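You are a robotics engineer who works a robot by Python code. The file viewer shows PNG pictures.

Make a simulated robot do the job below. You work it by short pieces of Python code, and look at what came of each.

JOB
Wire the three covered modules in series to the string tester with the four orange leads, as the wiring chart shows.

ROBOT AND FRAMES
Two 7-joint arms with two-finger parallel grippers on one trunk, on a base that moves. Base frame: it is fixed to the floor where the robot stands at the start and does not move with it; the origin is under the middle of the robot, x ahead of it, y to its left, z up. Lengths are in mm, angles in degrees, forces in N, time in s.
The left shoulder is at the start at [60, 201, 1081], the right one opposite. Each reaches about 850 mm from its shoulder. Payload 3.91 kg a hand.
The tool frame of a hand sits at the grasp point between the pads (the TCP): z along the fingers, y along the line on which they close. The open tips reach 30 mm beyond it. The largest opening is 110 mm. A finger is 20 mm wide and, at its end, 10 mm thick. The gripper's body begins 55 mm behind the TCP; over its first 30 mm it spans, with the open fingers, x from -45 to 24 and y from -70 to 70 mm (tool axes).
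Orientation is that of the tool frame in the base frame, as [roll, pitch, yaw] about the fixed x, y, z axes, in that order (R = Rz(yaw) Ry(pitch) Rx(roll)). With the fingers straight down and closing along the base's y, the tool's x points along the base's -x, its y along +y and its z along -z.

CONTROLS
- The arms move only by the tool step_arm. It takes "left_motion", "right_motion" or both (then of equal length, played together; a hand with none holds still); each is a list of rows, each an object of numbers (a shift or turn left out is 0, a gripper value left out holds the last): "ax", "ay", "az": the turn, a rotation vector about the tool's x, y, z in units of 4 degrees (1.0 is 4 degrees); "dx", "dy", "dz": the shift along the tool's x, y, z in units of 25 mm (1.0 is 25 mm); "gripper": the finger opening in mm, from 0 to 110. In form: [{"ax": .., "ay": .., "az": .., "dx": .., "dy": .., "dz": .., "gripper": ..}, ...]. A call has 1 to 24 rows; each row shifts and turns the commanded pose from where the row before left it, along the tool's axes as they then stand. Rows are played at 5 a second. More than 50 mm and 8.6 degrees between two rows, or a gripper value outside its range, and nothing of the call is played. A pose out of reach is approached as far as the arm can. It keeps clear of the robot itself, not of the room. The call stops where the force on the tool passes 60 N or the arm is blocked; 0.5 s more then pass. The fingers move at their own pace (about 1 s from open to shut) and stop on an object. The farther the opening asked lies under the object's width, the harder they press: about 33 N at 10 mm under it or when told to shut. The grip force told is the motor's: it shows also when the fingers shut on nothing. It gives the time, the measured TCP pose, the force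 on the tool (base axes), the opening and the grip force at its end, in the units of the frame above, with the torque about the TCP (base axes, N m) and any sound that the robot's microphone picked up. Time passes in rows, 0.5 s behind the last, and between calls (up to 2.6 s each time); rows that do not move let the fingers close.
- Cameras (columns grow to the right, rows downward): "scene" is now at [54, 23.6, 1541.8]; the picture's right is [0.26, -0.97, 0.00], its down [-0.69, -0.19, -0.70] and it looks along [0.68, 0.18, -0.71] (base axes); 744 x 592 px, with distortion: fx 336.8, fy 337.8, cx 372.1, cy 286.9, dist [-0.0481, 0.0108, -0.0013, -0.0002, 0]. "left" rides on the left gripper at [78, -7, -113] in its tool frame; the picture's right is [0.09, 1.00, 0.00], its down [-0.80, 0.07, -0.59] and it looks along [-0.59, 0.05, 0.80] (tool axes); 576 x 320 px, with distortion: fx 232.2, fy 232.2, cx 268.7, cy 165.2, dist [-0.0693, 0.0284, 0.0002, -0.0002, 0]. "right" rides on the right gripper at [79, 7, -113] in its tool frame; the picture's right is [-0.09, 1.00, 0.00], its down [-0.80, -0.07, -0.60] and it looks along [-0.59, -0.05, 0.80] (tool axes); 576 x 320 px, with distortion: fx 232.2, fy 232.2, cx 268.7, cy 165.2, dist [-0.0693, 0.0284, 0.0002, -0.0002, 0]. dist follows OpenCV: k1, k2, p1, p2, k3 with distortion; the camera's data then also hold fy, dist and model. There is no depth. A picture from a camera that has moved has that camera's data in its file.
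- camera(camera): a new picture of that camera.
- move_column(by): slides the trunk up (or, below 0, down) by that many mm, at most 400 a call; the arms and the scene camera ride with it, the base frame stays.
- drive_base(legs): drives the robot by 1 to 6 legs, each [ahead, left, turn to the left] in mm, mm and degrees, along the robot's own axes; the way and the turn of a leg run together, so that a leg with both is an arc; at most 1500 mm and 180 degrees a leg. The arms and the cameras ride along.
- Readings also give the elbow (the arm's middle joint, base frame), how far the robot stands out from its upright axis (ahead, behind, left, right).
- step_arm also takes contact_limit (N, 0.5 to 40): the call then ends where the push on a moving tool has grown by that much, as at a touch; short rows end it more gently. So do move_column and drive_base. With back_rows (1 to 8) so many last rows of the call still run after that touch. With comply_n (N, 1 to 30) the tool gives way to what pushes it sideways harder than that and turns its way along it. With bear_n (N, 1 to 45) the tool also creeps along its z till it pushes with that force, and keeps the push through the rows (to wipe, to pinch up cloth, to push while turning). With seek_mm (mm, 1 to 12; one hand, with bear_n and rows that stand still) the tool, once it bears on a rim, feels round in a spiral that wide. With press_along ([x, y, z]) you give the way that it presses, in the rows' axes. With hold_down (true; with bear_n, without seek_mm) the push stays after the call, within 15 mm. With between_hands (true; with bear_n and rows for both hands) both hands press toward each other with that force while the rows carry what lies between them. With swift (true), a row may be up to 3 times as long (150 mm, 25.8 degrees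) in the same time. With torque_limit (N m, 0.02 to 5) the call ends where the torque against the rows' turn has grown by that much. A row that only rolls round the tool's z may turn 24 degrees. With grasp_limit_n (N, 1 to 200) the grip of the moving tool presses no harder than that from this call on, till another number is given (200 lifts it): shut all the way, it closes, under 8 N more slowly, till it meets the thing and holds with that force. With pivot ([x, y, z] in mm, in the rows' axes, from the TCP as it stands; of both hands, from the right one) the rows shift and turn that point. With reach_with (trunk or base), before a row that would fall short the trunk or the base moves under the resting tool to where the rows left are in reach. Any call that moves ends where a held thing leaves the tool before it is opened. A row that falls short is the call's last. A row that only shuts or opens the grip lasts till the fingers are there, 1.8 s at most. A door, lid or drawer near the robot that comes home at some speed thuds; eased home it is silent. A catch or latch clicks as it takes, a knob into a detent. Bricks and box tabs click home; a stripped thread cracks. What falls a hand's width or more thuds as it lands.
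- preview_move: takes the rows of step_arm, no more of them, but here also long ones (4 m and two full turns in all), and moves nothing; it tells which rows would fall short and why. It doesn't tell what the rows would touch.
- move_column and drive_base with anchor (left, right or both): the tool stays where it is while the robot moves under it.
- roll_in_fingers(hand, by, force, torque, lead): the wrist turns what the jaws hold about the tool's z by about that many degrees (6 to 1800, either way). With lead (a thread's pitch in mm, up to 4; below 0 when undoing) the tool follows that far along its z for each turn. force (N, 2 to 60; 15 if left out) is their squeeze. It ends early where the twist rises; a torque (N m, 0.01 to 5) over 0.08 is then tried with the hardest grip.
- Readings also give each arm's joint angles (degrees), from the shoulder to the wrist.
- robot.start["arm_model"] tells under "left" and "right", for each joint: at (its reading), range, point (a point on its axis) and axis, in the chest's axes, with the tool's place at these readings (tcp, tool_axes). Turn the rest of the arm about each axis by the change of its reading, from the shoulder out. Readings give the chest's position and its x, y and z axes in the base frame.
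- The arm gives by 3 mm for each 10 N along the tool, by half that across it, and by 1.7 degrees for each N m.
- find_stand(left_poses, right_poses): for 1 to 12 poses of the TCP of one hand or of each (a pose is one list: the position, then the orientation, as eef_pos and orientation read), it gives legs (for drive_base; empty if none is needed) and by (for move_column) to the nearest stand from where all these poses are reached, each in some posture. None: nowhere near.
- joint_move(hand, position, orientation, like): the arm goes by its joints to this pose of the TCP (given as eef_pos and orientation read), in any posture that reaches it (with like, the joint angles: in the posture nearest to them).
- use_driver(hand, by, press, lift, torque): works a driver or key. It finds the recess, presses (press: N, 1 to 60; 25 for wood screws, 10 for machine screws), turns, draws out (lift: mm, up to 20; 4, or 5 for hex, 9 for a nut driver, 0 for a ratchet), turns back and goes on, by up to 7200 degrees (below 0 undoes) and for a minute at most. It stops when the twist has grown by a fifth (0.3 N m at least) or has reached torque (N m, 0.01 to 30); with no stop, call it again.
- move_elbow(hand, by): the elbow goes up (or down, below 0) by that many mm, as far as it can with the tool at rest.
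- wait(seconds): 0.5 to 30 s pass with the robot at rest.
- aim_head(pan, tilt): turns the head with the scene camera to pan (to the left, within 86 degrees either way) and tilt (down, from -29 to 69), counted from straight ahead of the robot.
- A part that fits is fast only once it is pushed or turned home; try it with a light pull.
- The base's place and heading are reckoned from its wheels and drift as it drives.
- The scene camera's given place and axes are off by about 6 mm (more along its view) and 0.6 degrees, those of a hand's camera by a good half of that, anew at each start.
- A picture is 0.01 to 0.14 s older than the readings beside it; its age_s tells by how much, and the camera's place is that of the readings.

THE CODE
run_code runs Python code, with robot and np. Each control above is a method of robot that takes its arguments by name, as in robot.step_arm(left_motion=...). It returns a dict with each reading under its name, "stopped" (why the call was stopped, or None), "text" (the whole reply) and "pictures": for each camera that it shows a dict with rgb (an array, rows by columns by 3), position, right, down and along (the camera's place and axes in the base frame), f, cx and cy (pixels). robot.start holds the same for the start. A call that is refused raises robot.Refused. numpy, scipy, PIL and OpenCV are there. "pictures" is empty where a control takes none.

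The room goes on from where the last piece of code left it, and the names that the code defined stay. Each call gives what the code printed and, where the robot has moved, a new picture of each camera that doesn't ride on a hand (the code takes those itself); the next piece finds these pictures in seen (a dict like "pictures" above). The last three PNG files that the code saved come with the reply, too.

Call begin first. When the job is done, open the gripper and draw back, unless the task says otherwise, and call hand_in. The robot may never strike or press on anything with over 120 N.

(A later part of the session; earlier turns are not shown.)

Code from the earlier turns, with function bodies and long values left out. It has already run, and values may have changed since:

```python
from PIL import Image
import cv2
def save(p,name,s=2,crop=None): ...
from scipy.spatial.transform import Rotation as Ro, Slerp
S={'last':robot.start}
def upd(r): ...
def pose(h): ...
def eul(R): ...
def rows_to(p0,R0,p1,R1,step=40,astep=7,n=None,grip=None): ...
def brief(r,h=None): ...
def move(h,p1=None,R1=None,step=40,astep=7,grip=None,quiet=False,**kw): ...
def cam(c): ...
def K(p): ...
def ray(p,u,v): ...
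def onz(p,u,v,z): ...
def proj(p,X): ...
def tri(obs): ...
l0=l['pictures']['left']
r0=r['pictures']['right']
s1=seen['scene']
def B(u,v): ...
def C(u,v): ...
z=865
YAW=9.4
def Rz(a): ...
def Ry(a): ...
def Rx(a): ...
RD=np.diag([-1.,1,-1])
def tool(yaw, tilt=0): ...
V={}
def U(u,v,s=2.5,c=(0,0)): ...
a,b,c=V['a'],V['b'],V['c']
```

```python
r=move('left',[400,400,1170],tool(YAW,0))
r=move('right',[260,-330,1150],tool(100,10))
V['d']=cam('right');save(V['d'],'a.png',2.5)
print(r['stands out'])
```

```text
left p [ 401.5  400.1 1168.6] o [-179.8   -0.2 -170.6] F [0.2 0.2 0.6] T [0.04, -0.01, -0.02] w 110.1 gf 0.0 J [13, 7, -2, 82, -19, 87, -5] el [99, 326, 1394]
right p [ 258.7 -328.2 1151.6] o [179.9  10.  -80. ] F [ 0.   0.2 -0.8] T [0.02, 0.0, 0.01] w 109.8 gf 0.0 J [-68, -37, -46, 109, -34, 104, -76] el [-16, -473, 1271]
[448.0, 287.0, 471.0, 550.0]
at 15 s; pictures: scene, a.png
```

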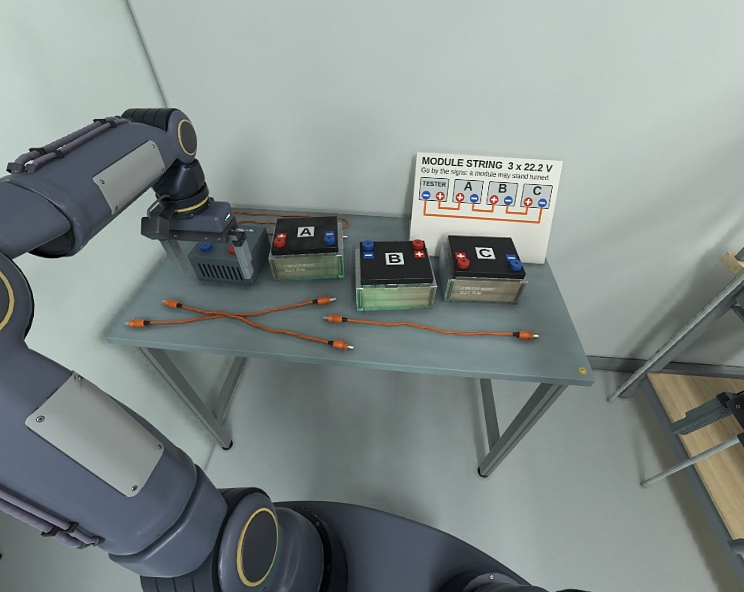

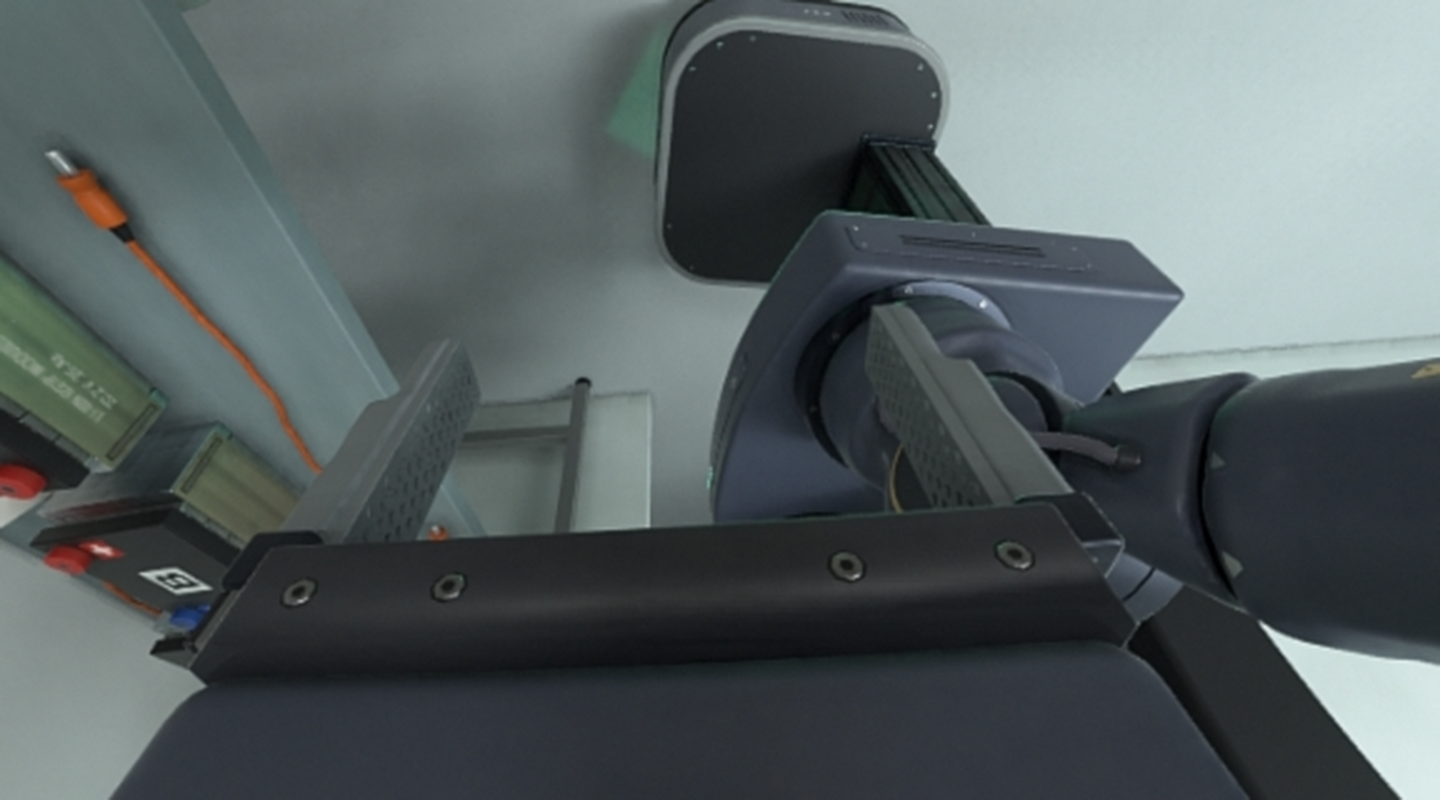

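```python
d=V['d'];s2=seen['scene']
for z in [800,830,860,890,920,950]:
    print(z,onz(d,*U(825,212),z),onz(d,*U(845,262),z),onz(d,*U(712,490),z),onz(s2,320,501,z),onz(s2,470,560,z))
print('legs',onz(s2,226,446,0),onz(s2,482,474,0),onz(d,*U(583,383),0),onz(d,*U(650,395),0))
print('base',onz(d,*U(655,170),250),onz(d,*U(720,283),250),onz(d,*U(790,0),250))
print(tri([(s2,226,446),(d,*U(583,383))]))
r=move('right',[300,-300,1200],tool(YAW,0))
```

```text
800 [ 116.1 -206.   800. ] [  85.1 -160.6  800. ] [157.5 187.2 800. ] [176.7 159.3 800. ] [ 158.  -127.5  800. ]
830 [ 126.4 -220.6  830. ] [  97.5 -178.2  830. ] [165.  146.4 830. ] [171.8 153.8 830. ] [ 153.8 -121.5  830. ]
860 [ 136.7 -235.1  860. ] [ 109.9 -195.8  860. ] [172.6 105.6 860. ] [166.8 148.2 860. ] [ 149.6 -115.4  860. ]
890 [ 147.  -249.7  890. ] [ 122.2 -213.4  890. ] [180.1  64.7 890. ] [161.8 142.6 890. ] [ 145.3 -109.4  890. ]
920 [ 157.3 -264.3  920. ] [ 134.6 -231.   920. ] [187.6  23.9 920. ] [156.8 137.1 920. ] [ 141.1 -103.3  920. ]
950 [ 167.6 -278.9  950. ] [ 147.  -248.6  950. ] [195.2 -16.9 950. ] [151.8 131.5 950. ] [136.9 -97.3 950. ]
legs [397.7 788.8   0. ] [ 578.8 -315.5    0. ] [410.7 771.8   0. ] [210.3 807.5   0. ]
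base [246.8   8.8 250. ] [ 99.7 231.9 250. ] [  67.8 -262.1  250. ]
(array([411.9, 812.9, -45.2]), [4.1, 4.1])
right p [ 300.4 -299.1 1200.6] o [-180.     0.3 -170.7] F [ 0.4 -0.4 -0.1] T [-0.01, 0.02, 0.03] w 109.8 gf 0.0 J [-44, -15, -29, 101, -27, 97, 4] el [-5, -372, 1367]
at 19 s; pictures: scene
```

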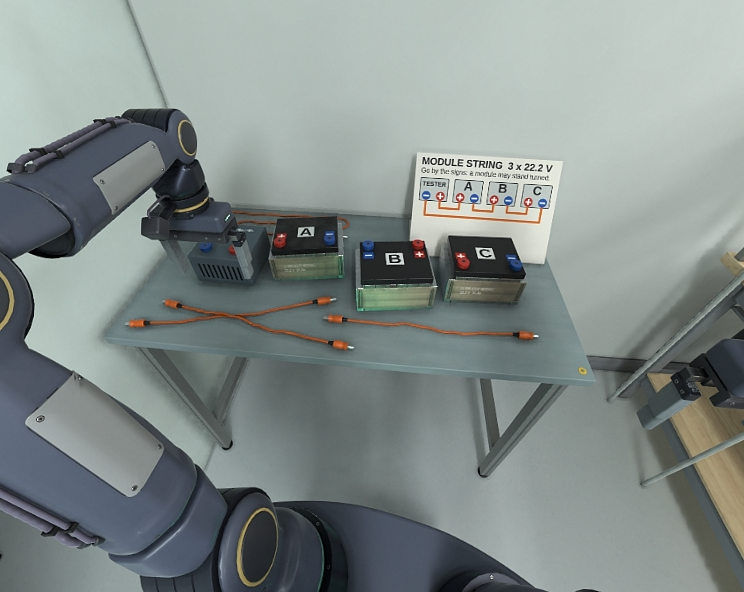

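```python
RT=Rz(YAW)
def T(x,y=None,z=None):
    v=np.array(x if y is None else [x,y,z],float); return RT@v
def toT(p): return RT.T@np.array(p,float)
def tt(yaw=0,tilt=0): return tool(YAW+yaw,tilt)
def goto_stand(xt,yt,head=0,**kw):
    x,y,hd=S['last']['robot x, y, heading']
    g=T(xt,yt,0);dv=Rz(hd).T@(g-np.array([x,y,0]))
    legs=[]
    turn=YAW+head-hd
    if abs(turn)>1.0:
        legs.append([0,0,float(turn)]);dv=Rz(YAW+head).T@(g-np.array([x,y,0]))
    legs.append([float(dv[0]),float(dv[1]),0])
    r=upd(robot.drive_base(legs=legs,**kw));print('stand',toT(list(r['robot x, y, heading'][:2])+[0]),r['robot x, y, heading'][2],r['stopped']);return r
r=goto_stand(130,100)
r=upd(robot.move_column(by=55));brief(r)
r=upd(robot.aim_head(pan=0,tilt=48))
print(r['text'])
```

```text
stand [130.2  99.4   0. ] 9.2 None
left p [ 443.1  579.2 1221.7] o [-179.8   -0.2 -161.2] F [0.7 0.  0.3] T [-0.01, 0.01, -0.03] w 110.1 gf 0.0 J [13, 7, -2, 82, -19, 86, -5] el [159, 457, 1447]
right p [ 457.7 -129.  1254. ] o [ 180.     0.3 -161.4] F [-0.8  0.1 -0.6] T [0.03, -0.03, -0.02] w 109.8 gf 0.1 J [-43, -15, -30, 101, -27, 96, 4] el [170, -247, 1422]
t: 23.5
left_eef_pos: [443.1, 579.2, 1222.2]
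left_orientation: [-179.8, -0.2, -161.2]
left_force: [1.2, -0.3, -0.3]
left_ft_torque: [-0.01, -0.02, 0.0]
left_gripper_width: 110.1
left_gripper_force: 0.1
left_joint angles: [13.1, 6.7, -1.5, 82.0, -19.0, 86.4, -4.7]
left_elbow: [159.2, 457.4, 1447.3]
right_eef_pos: [457.7, -128.8, 1254.3]
right_orientation: [180.0, 0.3, -161.3]
right_force: [-0.1, -0.4, -0.2]
right_ft_torque: [0.02, 0.03, 0.01]
right_gripper_width: 109.8
right_gripper_force: 0.0
right_joint angles: [-43.3, -15.1, -29.4, 101.1, -26.9, 96.5, 3.6]
right_elbow: [169.8, -247.3, 1421.7]
trunk travel left (down, up): [-580.0, 10.0]
robot x, y, heading: [112.1, 119.2, 9.2]
stands out: [449.0, 287.0, 472.0, 442.0]
chest position: [113.0, 119.6, 1135.7]
chest axes: [[0.9869, 0.1616, -0.001], [-0.1616, 0.9869, -0.0001], [0.0009, 0.0002, 1.0]]
head pan, tilt: [-0.1, 48.1]
at 23 s; pictures: scene
```

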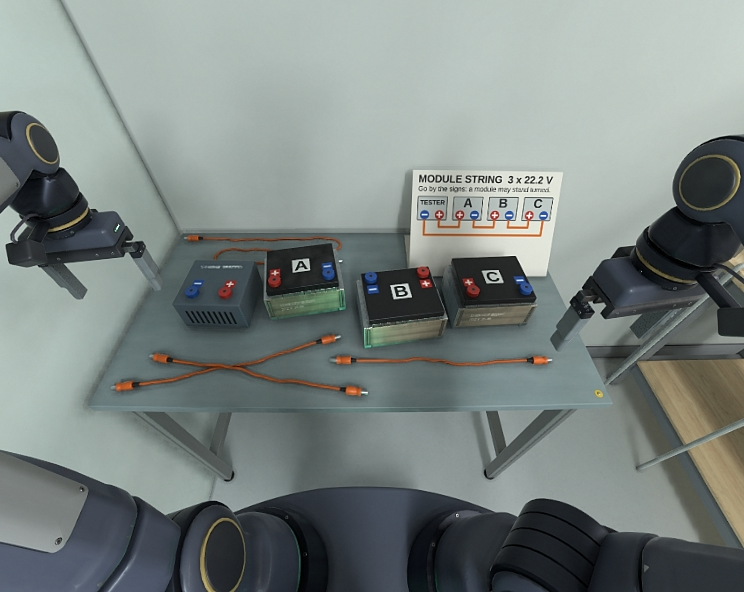

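```python
def mv(h,pt=None,R=None,**kw):
    r=move(h,None if pt is None else T(pt),R,quiet=True,**kw); 
    bt(h,r); return r
def bt(h,r=None):
    r=r or S['last']
    print(h,'pT',toT(r[h+'_eef_pos']),'oT',eul(RT.T@Ro.from_euler('xyz',r[h+'_orientation'],degrees=True).as_matrix()),'FT',toT(r[h+'_force']),'Tq',np.round(toT(r[h+'_ft_torque']),2).tolist(),'w',r[h+'_gripper_width'],'gf',r[h+'_gripper_force'],'J',np.round(r[h+'_joint angles']).astype(int).tolist(),'elT',np.round(toT(r[h+'_elbow'])).astype(int).tolist())
    if r['stopped']: print('STOPPED',r['stopped'])
    for ln in r['text'].split('\n'):
        if any(w in ln.lower() for w in ['sound','short','heard','click','thud']): print('  >>',ln)
def snap(h):
    p=cam(h); 
    if h!='scene': p['tool']=pose(h)
    p['h']=h
    return p
CL=[]
for pt,yaw,tilt in [((690,480,1090),0,0),((660,470,1060),0,35),((690,390,1060),0,10),((700,380,1080),40,15),((720,300,1080),-40,15),((700,260,1060),0,35),((730,170,1080),0,0),((760,330,1150),0,20)]:
    r=mv('left',pt,tt(yaw,tilt));CL.append(snap('left'))
def sheet(L,name,s=1.25,cols=2):
    ims=[cv2.resize(p['rgb'] if isinstance(p,dict) else p,None,fx=s,fy=s,interpolation=cv2.INTER_CUBIC) for p in L]
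    while len(ims)%cols: ims.append(ims[0]*0)
    Image.fromarray(np.vstack([np.hstack(ims[i:i+cols]) for i in range(0,len(ims),cols)])).save(name)
sheet(CL,'a.png')
print({k:v for k,v in CL[0].items() if k!='rgb'})
```

```text
left pT [ 691.1  479.1 1090.3] oT [179.9   0.1 180. ] FT [0.3 0.5 0.2] Tq [0.0, 0.0, 0.03] w 110.1 gf 0.2 J [13, 37, 0, 64, -20, 75, -8] elT [392, 438, 1375]
left pT [ 660.   470.5 1061.6] oT [ 179.9   34.8 -179.9] FT [0.8 0.3 0. ] Tq [-0.02, 0.0, 0.01] w 110.1 gf 0.0 J [22, 20, 3, 104, -17, 18, -12] elT [296, 450, 1423]
left pT [ 690.2  389.3 1059.6] oT [ 179.8    9.9 -179.9] FT [-0.4  0.4 -0.3] Tq [0.01, 0.01, 0.02] w 110.1 gf 0.0 J [3, 33, -3, 83, -22, 54, 4] elT [372, 405, 1402]
left pT [ 698.2  379.3 1081.5] oT [-179.6   15.1 -140.3] FT [0.9 0.1 0.1] Tq [0.02, 0.01, 0.02] w 110.1 gf 0.1 J [-11, 34, -16, 83, -25, 54, 49] elT [374, 361, 1414]
left pT [ 720.6  301.6 1079.7] oT [-179.8   14.8  140.1] FT [ 0.1 -0.2 -0.7] Tq [0.0, 0.01, -0.01] w 110.1 gf 0.0 J [5, 37, 11, 77, -20, 57, -29] elT [395, 407, 1384]
left pT [ 699.1  259.5 1058.3] oT [-179.7   35.1 -179.6] FT [-0.4  0.3  0.5] Tq [-0.01, 0.02, 0.0] w 110.1 gf 0.0 J [-27, 33, -23, 104, -40, 16, 41] elT [352, 320, 1433]
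left pT [ 732.7  170.  1080.6] oT [179.7  -0.1 179.8] FT [-1.1 -1.1  0.3] Tq [-0.03, 0.04, 0.01] w 110.1 gf 0.1 J [-19, 54, -3, 56, -17, 77, 22] elT [449, 283, 1355]
left pT [ 757.8  329.9 1150.3] oT [-179.7   20.  -179.9] FT [ 0.8 -0.4 -0.6] Tq [-0.02, -0.04, 0.02] w 110.1 gf 0.1 J [-7, 35, -5, 68, -20, 59, 8] elT [384, 373, 1403]
{'position': array([ 526.1,  566. , 1202.5]), 'right': array([-0.3,  1. , -0. ]), 'down': array([0.8, 0.2, 0.6]), 'along': array([ 0.6,  0.1, -0.8]), 'f': 232.2, 'cx': 268.7, 'cy': 165.2, 'fy': 232.2, 'dist': array([-0.1,  0. ,  0. , -0. ,  0. ]), 'model': 'radial', 'age_s': 0.038, 'tool': (array([ 603.6,  585.5, 1090.3]), array([[-1. , -0.2,  0. ],
       [-0.2,  1. ,  0. ],
       [-0. ,  0. , -1. ]])), 'h': 'left'}
at 38 s; pictures: scene, a.png
```

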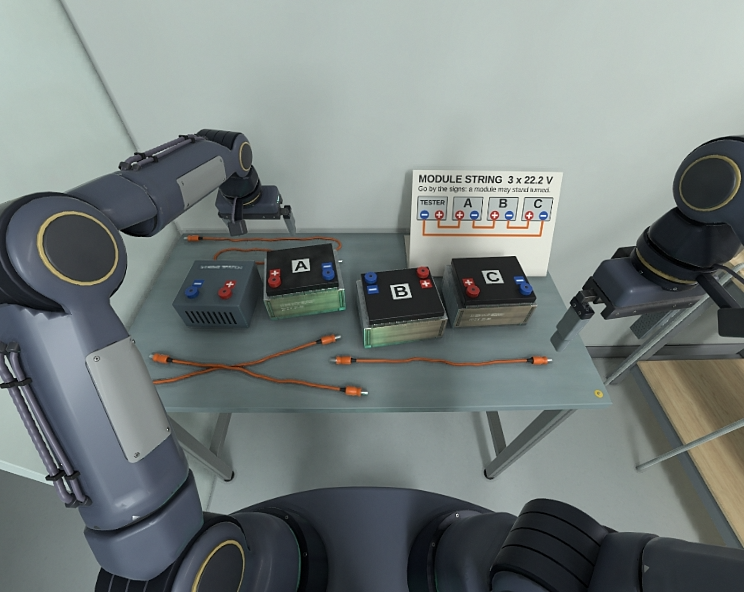

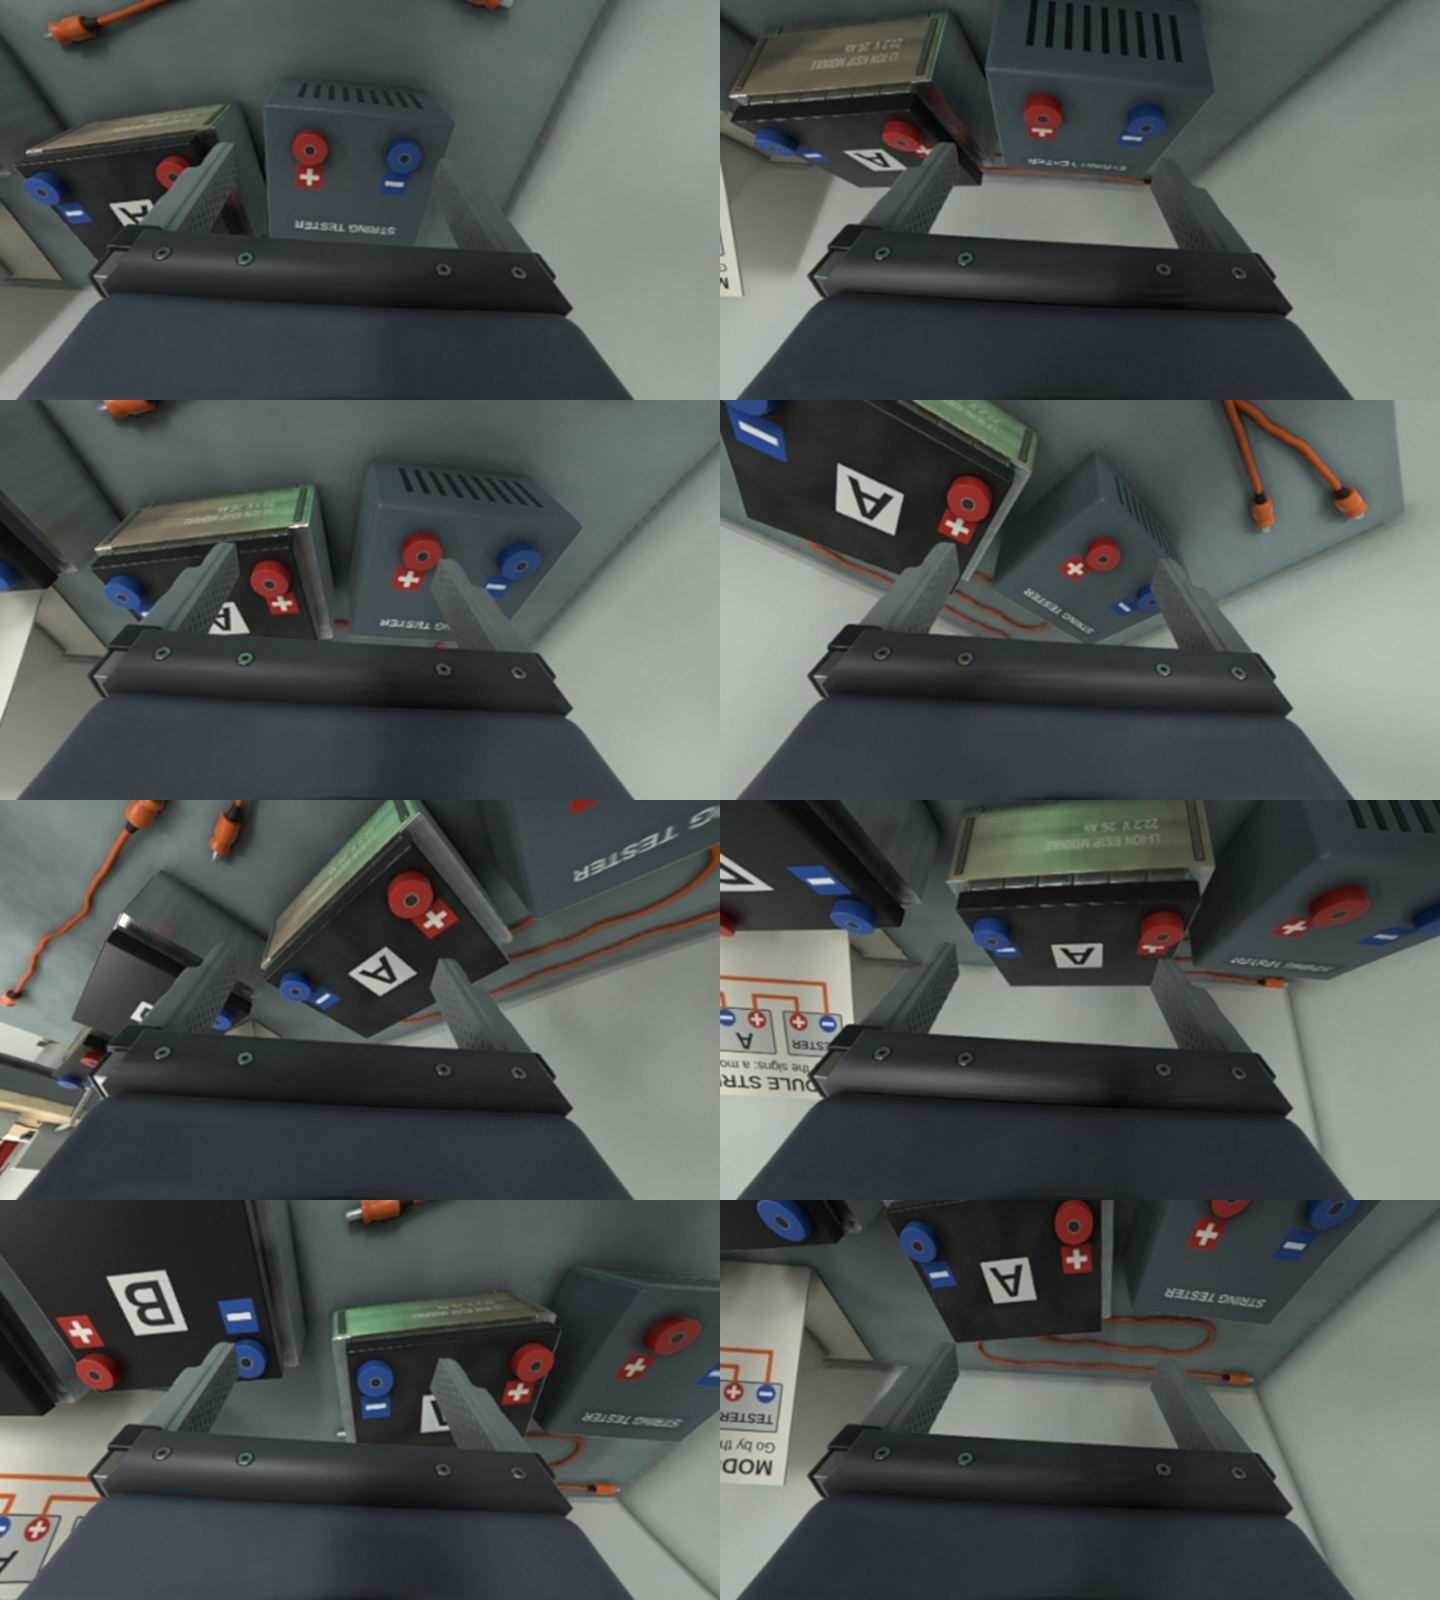

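```python
r=mv('left',(560,480,1150),tt(0,0))
CR=[]
for pt,yaw,tilt in [((700,-220,1100),0,0),((690,-200,1060),0,35),((710,-120,1080),35,15),((720,-180,1080),-35,15),((740,-70,1080),0,10),((740,30,1070),0,30),((750,60,1080),0,0),((730,20,1080),35,15)]:
    r=mv('right',pt,tt(yaw,tilt));CR.append(snap('right'))
r=mv('right',(560,-250,1150),tt(0,0))
sheet(CR,'a.png')
```

```text
left pT [ 560.9  482.  1148.8] oT [180.    0.3 179.8] FT [0.2 0.8 0.7] Tq [0.01, 0.04, -0.02] w 110.1 gf 0.0 J [7, 13, -9, 89, -18, 73, -12] elT [265, 423, 1440]
right pT [ 699.3 -218.5 1100.3] oT [179.7  -0.1 179.9] FT [0.4 0.7 0.5] Tq [0.02, 0.01, 0.01] w 109.8 gf 0.0 J [-13, 42, -36, 65, 4, 74, -16] elT [408, -142, 1389]
right pT [ 691.7 -201.3 1058.6] oT [-180.    35.2 -179.8] FT [ 0.5 -0.1  0.3] Tq [-0.02, 0.01, 0.02] w 109.8 gf 0.2 J [-15, 27, -31, 103, 10, 14, -24] elT [336, -169, 1432]
right pT [ 709.5 -118.1 1081.2] oT [-179.8   14.8 -145. ] FT [ 0.6 -0.1 -0.1] Tq [-0.03, 0.02, 0.0] w 109.8 gf 0.0 J [-15, 36, -22, 80, 2, 54, -40] elT [382, -149, 1412]
right pT [ 720.9 -182.5 1079.2] oT [179.9  14.9 145. ] FT [ 0.7  0.1 -0.5] Tq [0.04, 0.04, 0.04] w 109.8 gf 0.0 J [-28, 44, -48, 78, 6, 53, 24] elT [398, -83, 1404]
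right pT [ 739.9  -68.3 1080. ] oT [-179.8    9.9  179.9] FT [-0.2  0.5 -0.7] Tq [-0.01, -0.02, -0.03] w 109.8 gf 0.0 J [-27, 47, -33, 70, 3, 60, 2] elT [410, -76, 1392]
right pT [ 739.7   28.9 1070.9] oT [-179.9   30.2 -179.9] FT [-0.  -0.1  0.2] Tq [-0.03, 0.05, -0.01] w 109.8 gf 0.0 J [-45, 48, -39, 86, 1, 30, 15] elT [370, -15, 1408]
right pT [ 749.    59.5 1080.3] oT [180.   -0.2 179.9] FT [-0.6 -1.   0.5] Tq [-0.01, 0.0, 0.01] w 109.8 gf 0.0 J [-31, 62, -30, 46, 7, 81, 13] elT [449, -10, 1335]
right pT [ 729.1   19.4 1079.1] oT [-180.    14.9 -144.6] FT [-0.1  0.3 -0.1] Tq [-0.01, 0.04, 0.01] w 109.8 gf 0.0 J [-28, 46, -23, 73, 4, 54, -26] elT [403, -73, 1395]
right pT [ 560.7 -249.  1149.3] oT [179.9   0.3 179.8] FT [-0.8 -0.7 -0.3] Tq [-0.03, -0.01, 0.04] w 109.8 gf 0.0 J [-26, 16, -44, 92, -9, 71, -14] elT [272, -177, 1455]
at 57 s; pictures: scene, a.png
```

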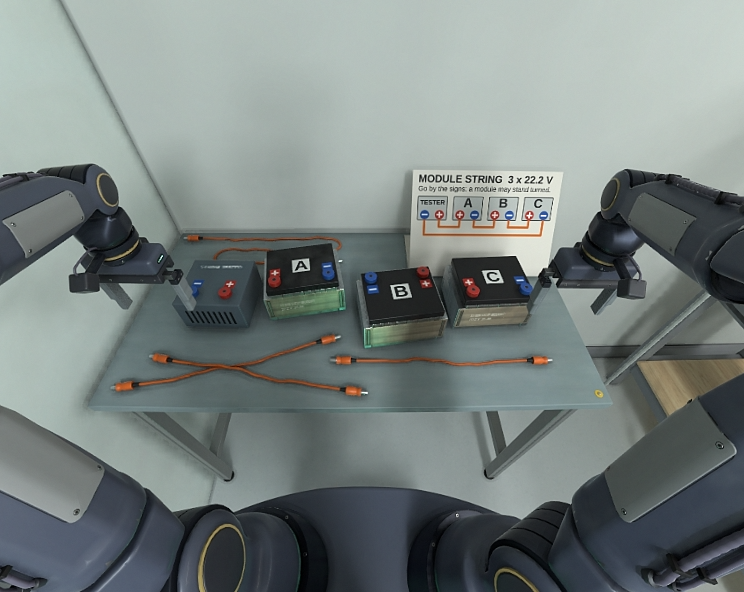

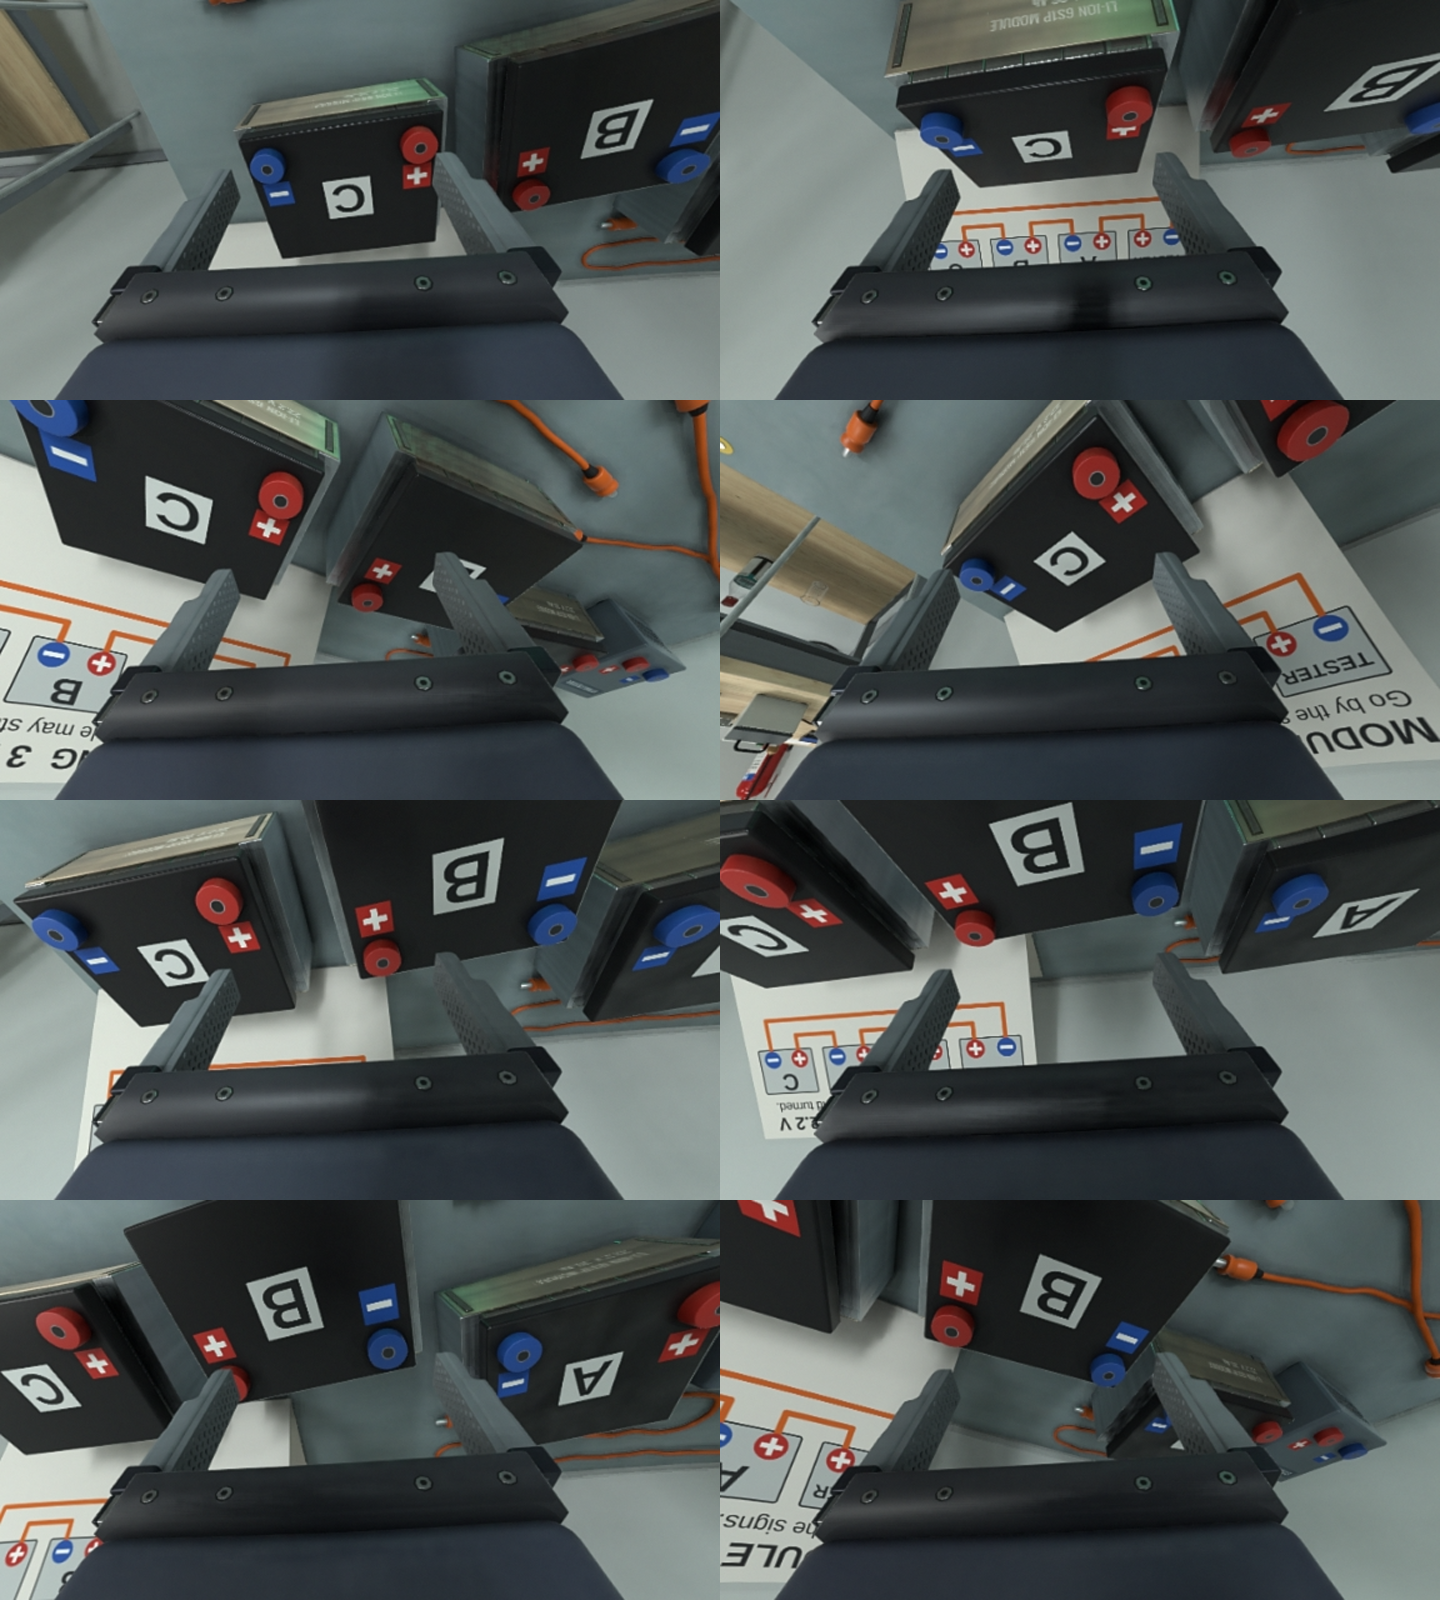

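```python
from scipy import ndimage as ndi
from scipy.optimize import least_squares
SK={'T+':T(723,454,970),'T-':T(723,539,970),'A+':T(754,335,982),'A-':T(785,204,982),'B-':T(768,98,982),'B+':T(788,-37,982),'C+':T(726,-154,982),'C-':T(726,-290,982)}
def find_hole(p,X,red,win=14):
    if (X-p['position'])@p['along']<30: return None
    u,v=proj(p,X)[0];H,W=p['rgb'].shape[:2]
    if not(6<u<W-6 and 6<v<H-6): return None
    z=4;R=win+14
    M=np.array([[z,0,z*(R-u)],[0,z,z*(R-v)]],float)
    a=cv2.warpAffine(p['rgb'],M,(2*R*z,2*R*z),flags=cv2.INTER_CUBIC,borderMode=cv2.BORDER_REPLICATE).astype(float)
    s=(a[...,0]-a[...,2]) if red else (a[...,2]-a[...,0])
    if s.max()<50: return None
    top=np.percentile(s[s>40],60);m=s>top*0.55
    holes=ndi.binary_fill_holes(m)&~m
    lab,n=ndi.label(holes);best=None
    for i in range(1,n+1):
        k=lab==i
        if k.sum()<60 or a[k].mean()>105: continue
        cy,cx=ndi.center_of_mass(k);dd=np.hypot(cx/z-R,cy/z-R)
        if dd<win and (best is None or dd<best[0]): best=(dd,cx/z-R+u,cy/z-R+v,k.sum()/z/z)
    return None if best is None else best[1:]
OB=[]
for p in CL+CR:
    for n,X in SK.items():
        if np.linalg.norm(X-p['position'])>380: continue
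        f=find_hole(p,X,n[1]=='+')
        if f: OB.append((p,n,f[0],f[1]))
print(len(OB))
def corr(p,c):
    # c: shift (camera axes) and rotation vector (deg)
    Rc=np.stack([p['right'],p['down'],p['along']],1);q=dict(p)
    q['position']=np.array(p['position'])+Rc@c[:3]
    R2=Rc@Ro.from_rotvec(c[3:6],degrees=True).as_matrix()
    q['right'],q['down'],q['along']=R2.T;return q
names=list(SK)
def res(x,ob,fit=True):
    out=[]
    for p,n,u,v in ob:
        c=x[:6] if p['h']=='left' else x[6:12]
        i=names.index(n);out+=list(proj(corr(p,c*fit),x[12+3*i:15+3*i])[0]-[u,v])
    return np.r_[out,x[:3]/3*.6,x[3:6]/.35*.6,x[6:9]/3*.6,x[9:12]/.35*.6]
x0=np.r_[np.zeros(12),np.concatenate([SK[n] for n in names])]
for fit in (False,True):
    so=least_squares(res,x0,args=(OB,fit),loss='soft_l1')
    e=so.fun[:-12].reshape(-1,2);print('rms',np.sqrt((e**2).mean()),np.round(so.x[:12],2).tolist())
    for i,n in enumerate(names): print(n,toT(so.x[12+3*i:15+3*i]),sum(o[1]==n for o in OB))
ids=[id(q) for q in CL+CR]
for o,ee in zip(OB,e): print(ids.index(id(o[0])),o[1],ee,end='; ')
```

```text
44
rms 1.4403904745345706 [0.0, 0.0, 0.0, 0.0, 0.0, 0.0, 0.0, 0.0, 0.0, 0.0, 0.0, 0.0]
T+ [723.8 458.9 971.2] 6
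T- [723.8 542.3 972.1] 3
A+ [753.2 339.2 984.8] 7
A- [781.9 207.4 985.1] 8
B- [772.8  99.6 987.7] 6
B+ [794.6 -33.1 987.8] 8
C+ [ 731.3 -150.5  989.2] 5
C- [ 734.5 -278.9  996.3] 1
rms 0.5521642025795882 [0.12, 0.16, -1.92, -0.14, -0.12, 0.26, 0.89, -4.57, -0.57, 0.09, 0.06, -0.1]
T+ [723.7 459.  972.3] 6
T- [724.2 542.8 972.9] 3
A+ [752.7 339.1 985.8] 7
A- [779.9 207.5 986. ] 8
B- [768.9 100.  986.1] 6
B+ [789.6 -32.3 986.5] 8
C+ [ 727.5 -148.6  986.7] 5
C- [ 709.9 -237.1 1034. ] 1
0 T+ [-0.   0.1]; 0 T- [-0.2 -0. ]; 1 T+ [0.5 0.2]; 1 T- [0.7 0.7]; 1 A+ [ 0.3 -0.2]; 2 T+ [-0.7 -0.6]; 2 T- [-0.5 -0.6]; 2 A+ [-0.6 -0.4]; 2 A- [-1.  -0.1]; 3 T+ [-0.6  0. ]; 3 A+ [-0.6  0.4]; 4 A+ [-0.2 -0.2]; 4 A- [-0.1 -0.2]; 5 T+ [0.6 0.3]; 5 A+ [ 0.9 -0.1]; 5 A- [ 0.5 -0. ]; 5 B- [ 0.3 -0. ]; 6 T+ [-0.2 -0.1]; 6 A+ [ 0.1 -0.1]; 6 A- [0.6 0.2]; 6 B+ [ 0.2 -0.2]; 7 A+ [-0.2  0.5]; 7 A- [0.1 0.3]; 7 B- [-0.2  0. ]; 8 B+ [0.7 0. ]; 8 C+ [ 1.  -0.2]; 9 B+ [-0.9 -0.6]; 9 C+ [-1.  -0.7]; 10 B+ [ 1.1 -0.8]; 11 B+ [-0.1  0.2]; 11 C+ [0.1 0.1]; 11 C- [0. 0.]; 12 A- [0.2 1.3]; 12 B- [0.3 1.3]; 12 B+ [0.7 1.4]; 12 C+ [0.8 1.3]; 13 A- [-0.6 -0.8]; 13 B- [-0.9 -0.4]; 13 B+ [-1.1  0.3]; 14 A- [-0.  -0.4]; 14 B- [ 0.1 -0.3]; 14 C+ [-0.6 -0.4]; 15 B- [ 0.4 -0.1]; 15 B+ [ 0.2 -0. ];
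at 57 s; pictures: none, as the robot has not moved
```

```python
for i,n in enumerate(names): SK[n]=so.x[12+3*i:15+3*i].copy()
SK['C-']=onz(corr(CR[0],so.x[6:12]),*U(267,168,1.25),986.5);print(toT(SK['C-']))
OB=[]
for p in CL+CR:
    for n,X in SK.items():
        if np.linalg.norm(X-p['position'])>380: continue
        f=find_hole(corr(p,so.x[:6] if p['h']=='left' else so.x[6:12]),X,n[1]=='+',win=7)
        if f: OB.append((p,n,f[0],f[1]))
print(len(OB))
views=CL+CR;ids=[id(q) for q in views]
def pert(p,w):
    q=dict(p);tp=p['tool'][0];Rw=Ro.from_rotvec(w[3:],degrees=True).as_matrix()
    q['position']=tp+Rw@(np.array(p['position'])-tp)+w[:3]
    for k in('right','down','along'): q[k]=Rw@np.array(p[k])
    return q
def res2(x):
    out=[];W=x[36:].reshape(-1,6)
    Q=[corr(pert(p,W[j]),x[:6] if p['h']=='left' else x[6:12]) for j,p in enumerate(views)]
    for p,n,u,v in OB:
        i=names.index(n);out+=list((proj(Q[ids.index(id(p))],x[12+3*i:15+3*i])[0]-[u,v])/.2)
    return np.r_[out,x[:3]/2.5,x[3:6]/.35,x[6:9]/2.5,x[9:12]/.35,(W/[.5,.5,.5,.15,.15,.15]).ravel()]
x0=np.r_[so.x[:12],np.concatenate([SK[n] for n in names]),np.zeros(6*len(views))]
so2=least_squares(res2,x0)
print('rms',np.sqrt((so2.fun[:2*len(OB)]**2).mean())*.2,np.round(so2.x[:12],2).tolist())
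cov=np.linalg.inv(so2.jac.T@so2.jac);print(np.round(np.sqrt(np.diag(cov))[:18],2).tolist())
print(np.round(so2.x[36:].reshape(-1,6).std(0),2).tolist())
for i,n in enumerate(names): SK[n]=so2.x[12+3*i:15+3*i].copy();print(n,toT(SK[n]),sum(o[1]==n for o in OB))
CC={'left':so2.x[:6].copy(),'right':so2.x[6:12].copy()}
def mark(p,X,name,s=4,crop=None,col=(0,255,0)):
    a=p['rgb'];c=crop or (0,0,a.shape[1],a.shape[0]);a=np.array(Image.fromarray(a[c[1]:c[3],c[0]:c[2]]).resize((int((c[2]-c[0])*s),int((c[3]-c[1])*s)),Image.BICUBIC))
    if X is not None and len(X):
      for u,v in proj(p,X):
        if abs(u)<3000 and abs(v)<3000: cv2.drawMarker(a,(int(round((u-c[0]+.5)*s-.5)),int(round((v-c[1]+.5)*s-.5))),col,cv2.MARKER_CROSS,9,1)
    if name: Image.fromarray(a).save(name)
    return a
for p,nm in((CL[1],'a.png'),(CR[6],'b.png')):
    tp,R=p['tool'];X=[tp+R@np.array([x,y,z]) for x in(-10,10) for y in(-55,55) for z in (30,0)]
    mark(corr(p,CC[p['h']]),X,nm,5,(130,90,440,210))
```

```text
[ 735.3 -282.5  986.5]
51
rms 0.047666033092976096 [1.37, 1.09, -1.96, -0.1, -0.31, 0.16, 1.98, -3.66, -1.09, 0.02, 0.05, -0.26]
[0.7, 0.96, 0.62, 0.2, 0.11, 0.1, 0.65, 0.9, 0.59, 0.19, 0.11, 0.09, 0.6, 0.66, 0.86, 0.77, 0.86, 1.04]
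[0.37, 0.46, 0.21, 0.07, 0.06, 0.04]
T+ [724.  459.4 972.9] 6
T- [725.1 543.3 972.7] 3
A+ [752.9 339.4 986.9] 7
A- [779.8 207.9 987.2] 9
B- [768.9 100.7 987.4] 7
B+ [790.2 -31.4 987.4] 8
C+ [ 728.4 -147.9  987.7] 7
C- [ 737.7 -281.4  987.9] 4
at 57 s; pictures: a.png, b.png
```

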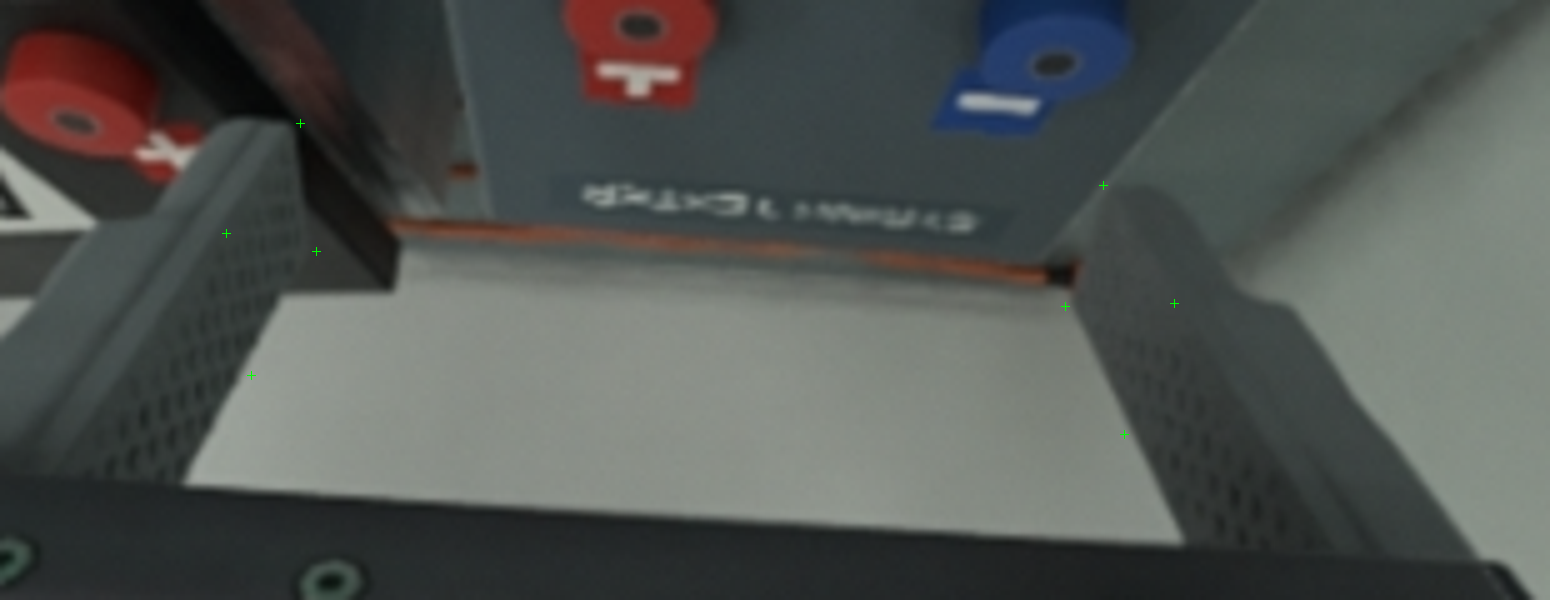

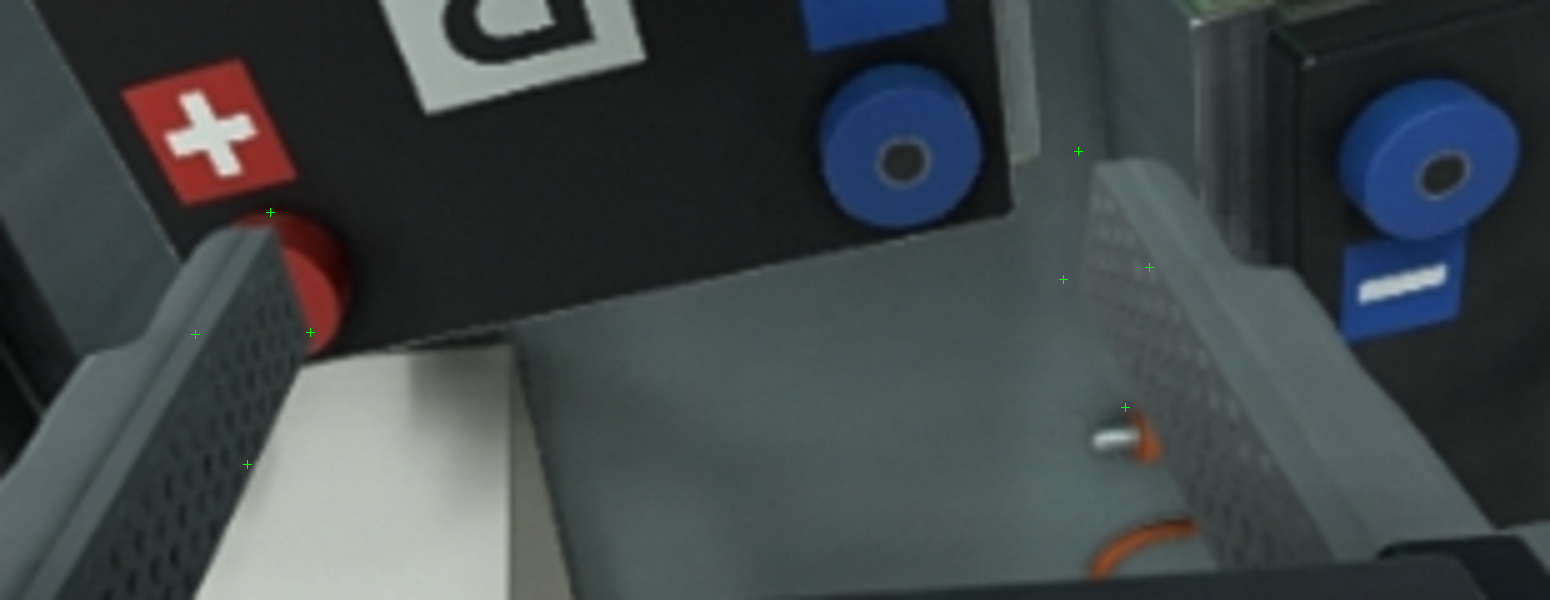

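```python
def snap(h):
    p=cam(h);p['h']=h
    if h!='scene': p['tool']=pose(h)
    return corr(p,CC[h]) if h in CC else p
r=mv('right',(535,-150,1000),tt(0,0),grip=30)
P1=snap('right')
r=mv('right',(535,-150,905),tt(0,0))
r=mv('right',(535,-150,875),step=2,contact_limit=4)
r=upd(robot.wait(seconds=.5));bt('right')
ZT=toT(r['right_eef_pos'])[2]-30;print(ZT)
r=mv('right',(535,-150,1000))
r=mv('right',(450,-400,1200),grip=60)
r=mv('left',(420,500,1200))
s3=snap('scene')
ob=[]
for n,X in SK.items():
    print(n,proj(s3,X)[0],find_hole(s3,X,n[1]=='+',win=6))
save(s3,'a.png',4,(150,220,560,360))
```

```text
right pT [ 533.  -149.8 1001. ] oT [179.7  -0.2 179.8] FT [-0.9 -0.1  0.4] Tq [0.02, -0.03, -0.01] w 30.0 gf 0.0 J [-27, 28, -38, 114, -5, 41, -4] elT [328, -136, 1441]
right pT [ 537.  -150.7  902.6] oT [-179.9   -0.1 -179.6] FT [ 0.7 -0.1 -0.4] Tq [0.04, -0.01, -0.01] w 30.0 gf 0.0 J [-17, 42, -32, 115, 2, 25, -10] elT [408, -126, 1391]
right pT [ 536.1 -146.5  890.3] oT [-179.9    0.  -179.6] FT [ 0.2 -0.5  0.9] Tq [-0.01, 0.0, 0.01] w 29.8 gf 0.1 J [-15, 44, -31, 115, 3, 22, -10] elT [418, -126, 1384]
STOPPED stopped in row 9 (right hand): the force on the tool changed by as much as was asked; the commanded pose now lies on the row's line, as far along as the tool got
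right pT [ 536.1 -146.4  890.3] oT [-179.9    0.  -179.6] FT [ 0.3 -0.9  2. ] Tq [0.01, -0.02, -0.05] w 29.8 gf 0.0 J [-15, 44, -31, 115, 3, 22, -10] elT [415, -125, 1384]
860.3
right pT [ 534.4 -152.6 1000.7] oT [-179.9    0.  -179.6] FT [ 0.1  0.4 -1.2] Tq [-0.01, -0.01, -0.03] w 30.1 gf 0.0 J [-28, 28, -39, 114, -4, 41, -5] elT [331, -136, 1444]
right pT [ 448.6 -400.4 1197.4] oT [-179.9   -0.1 -179.6] FT [-0.3  0.1  0.5] Tq [0.01, 0.01, 0.0] w 60.2 gf 0.0 J [-15, 2, -53, 86, -15, 81, -37] elT [199, -215, 1454]
left pT [ 419.6  500.4 1200.2] oT [179.9   0.3 179.8] FT [-0.4  0.3  0.4] Tq [-0.02, -0.01, 0.02] w 110.1 gf 0.0 J [9, -12, -11, 103, -21, 82, -18] elT [124, 407, 1450]
T+ [224.7 291.7] None
T- [191.5 291.5] None
A+ [274.1 279.1] (np.float64(273.43625111752795), np.float64(278.6719399282781), np.float64(4.8125))
A- [328.1 271.1] None
B- [370.7 274.1] None
B+ [422.6 267.9] None
C+ [473.1 285.8] None
C- [526.  282.8] None
at 68 s; pictures: scene, a.png
```

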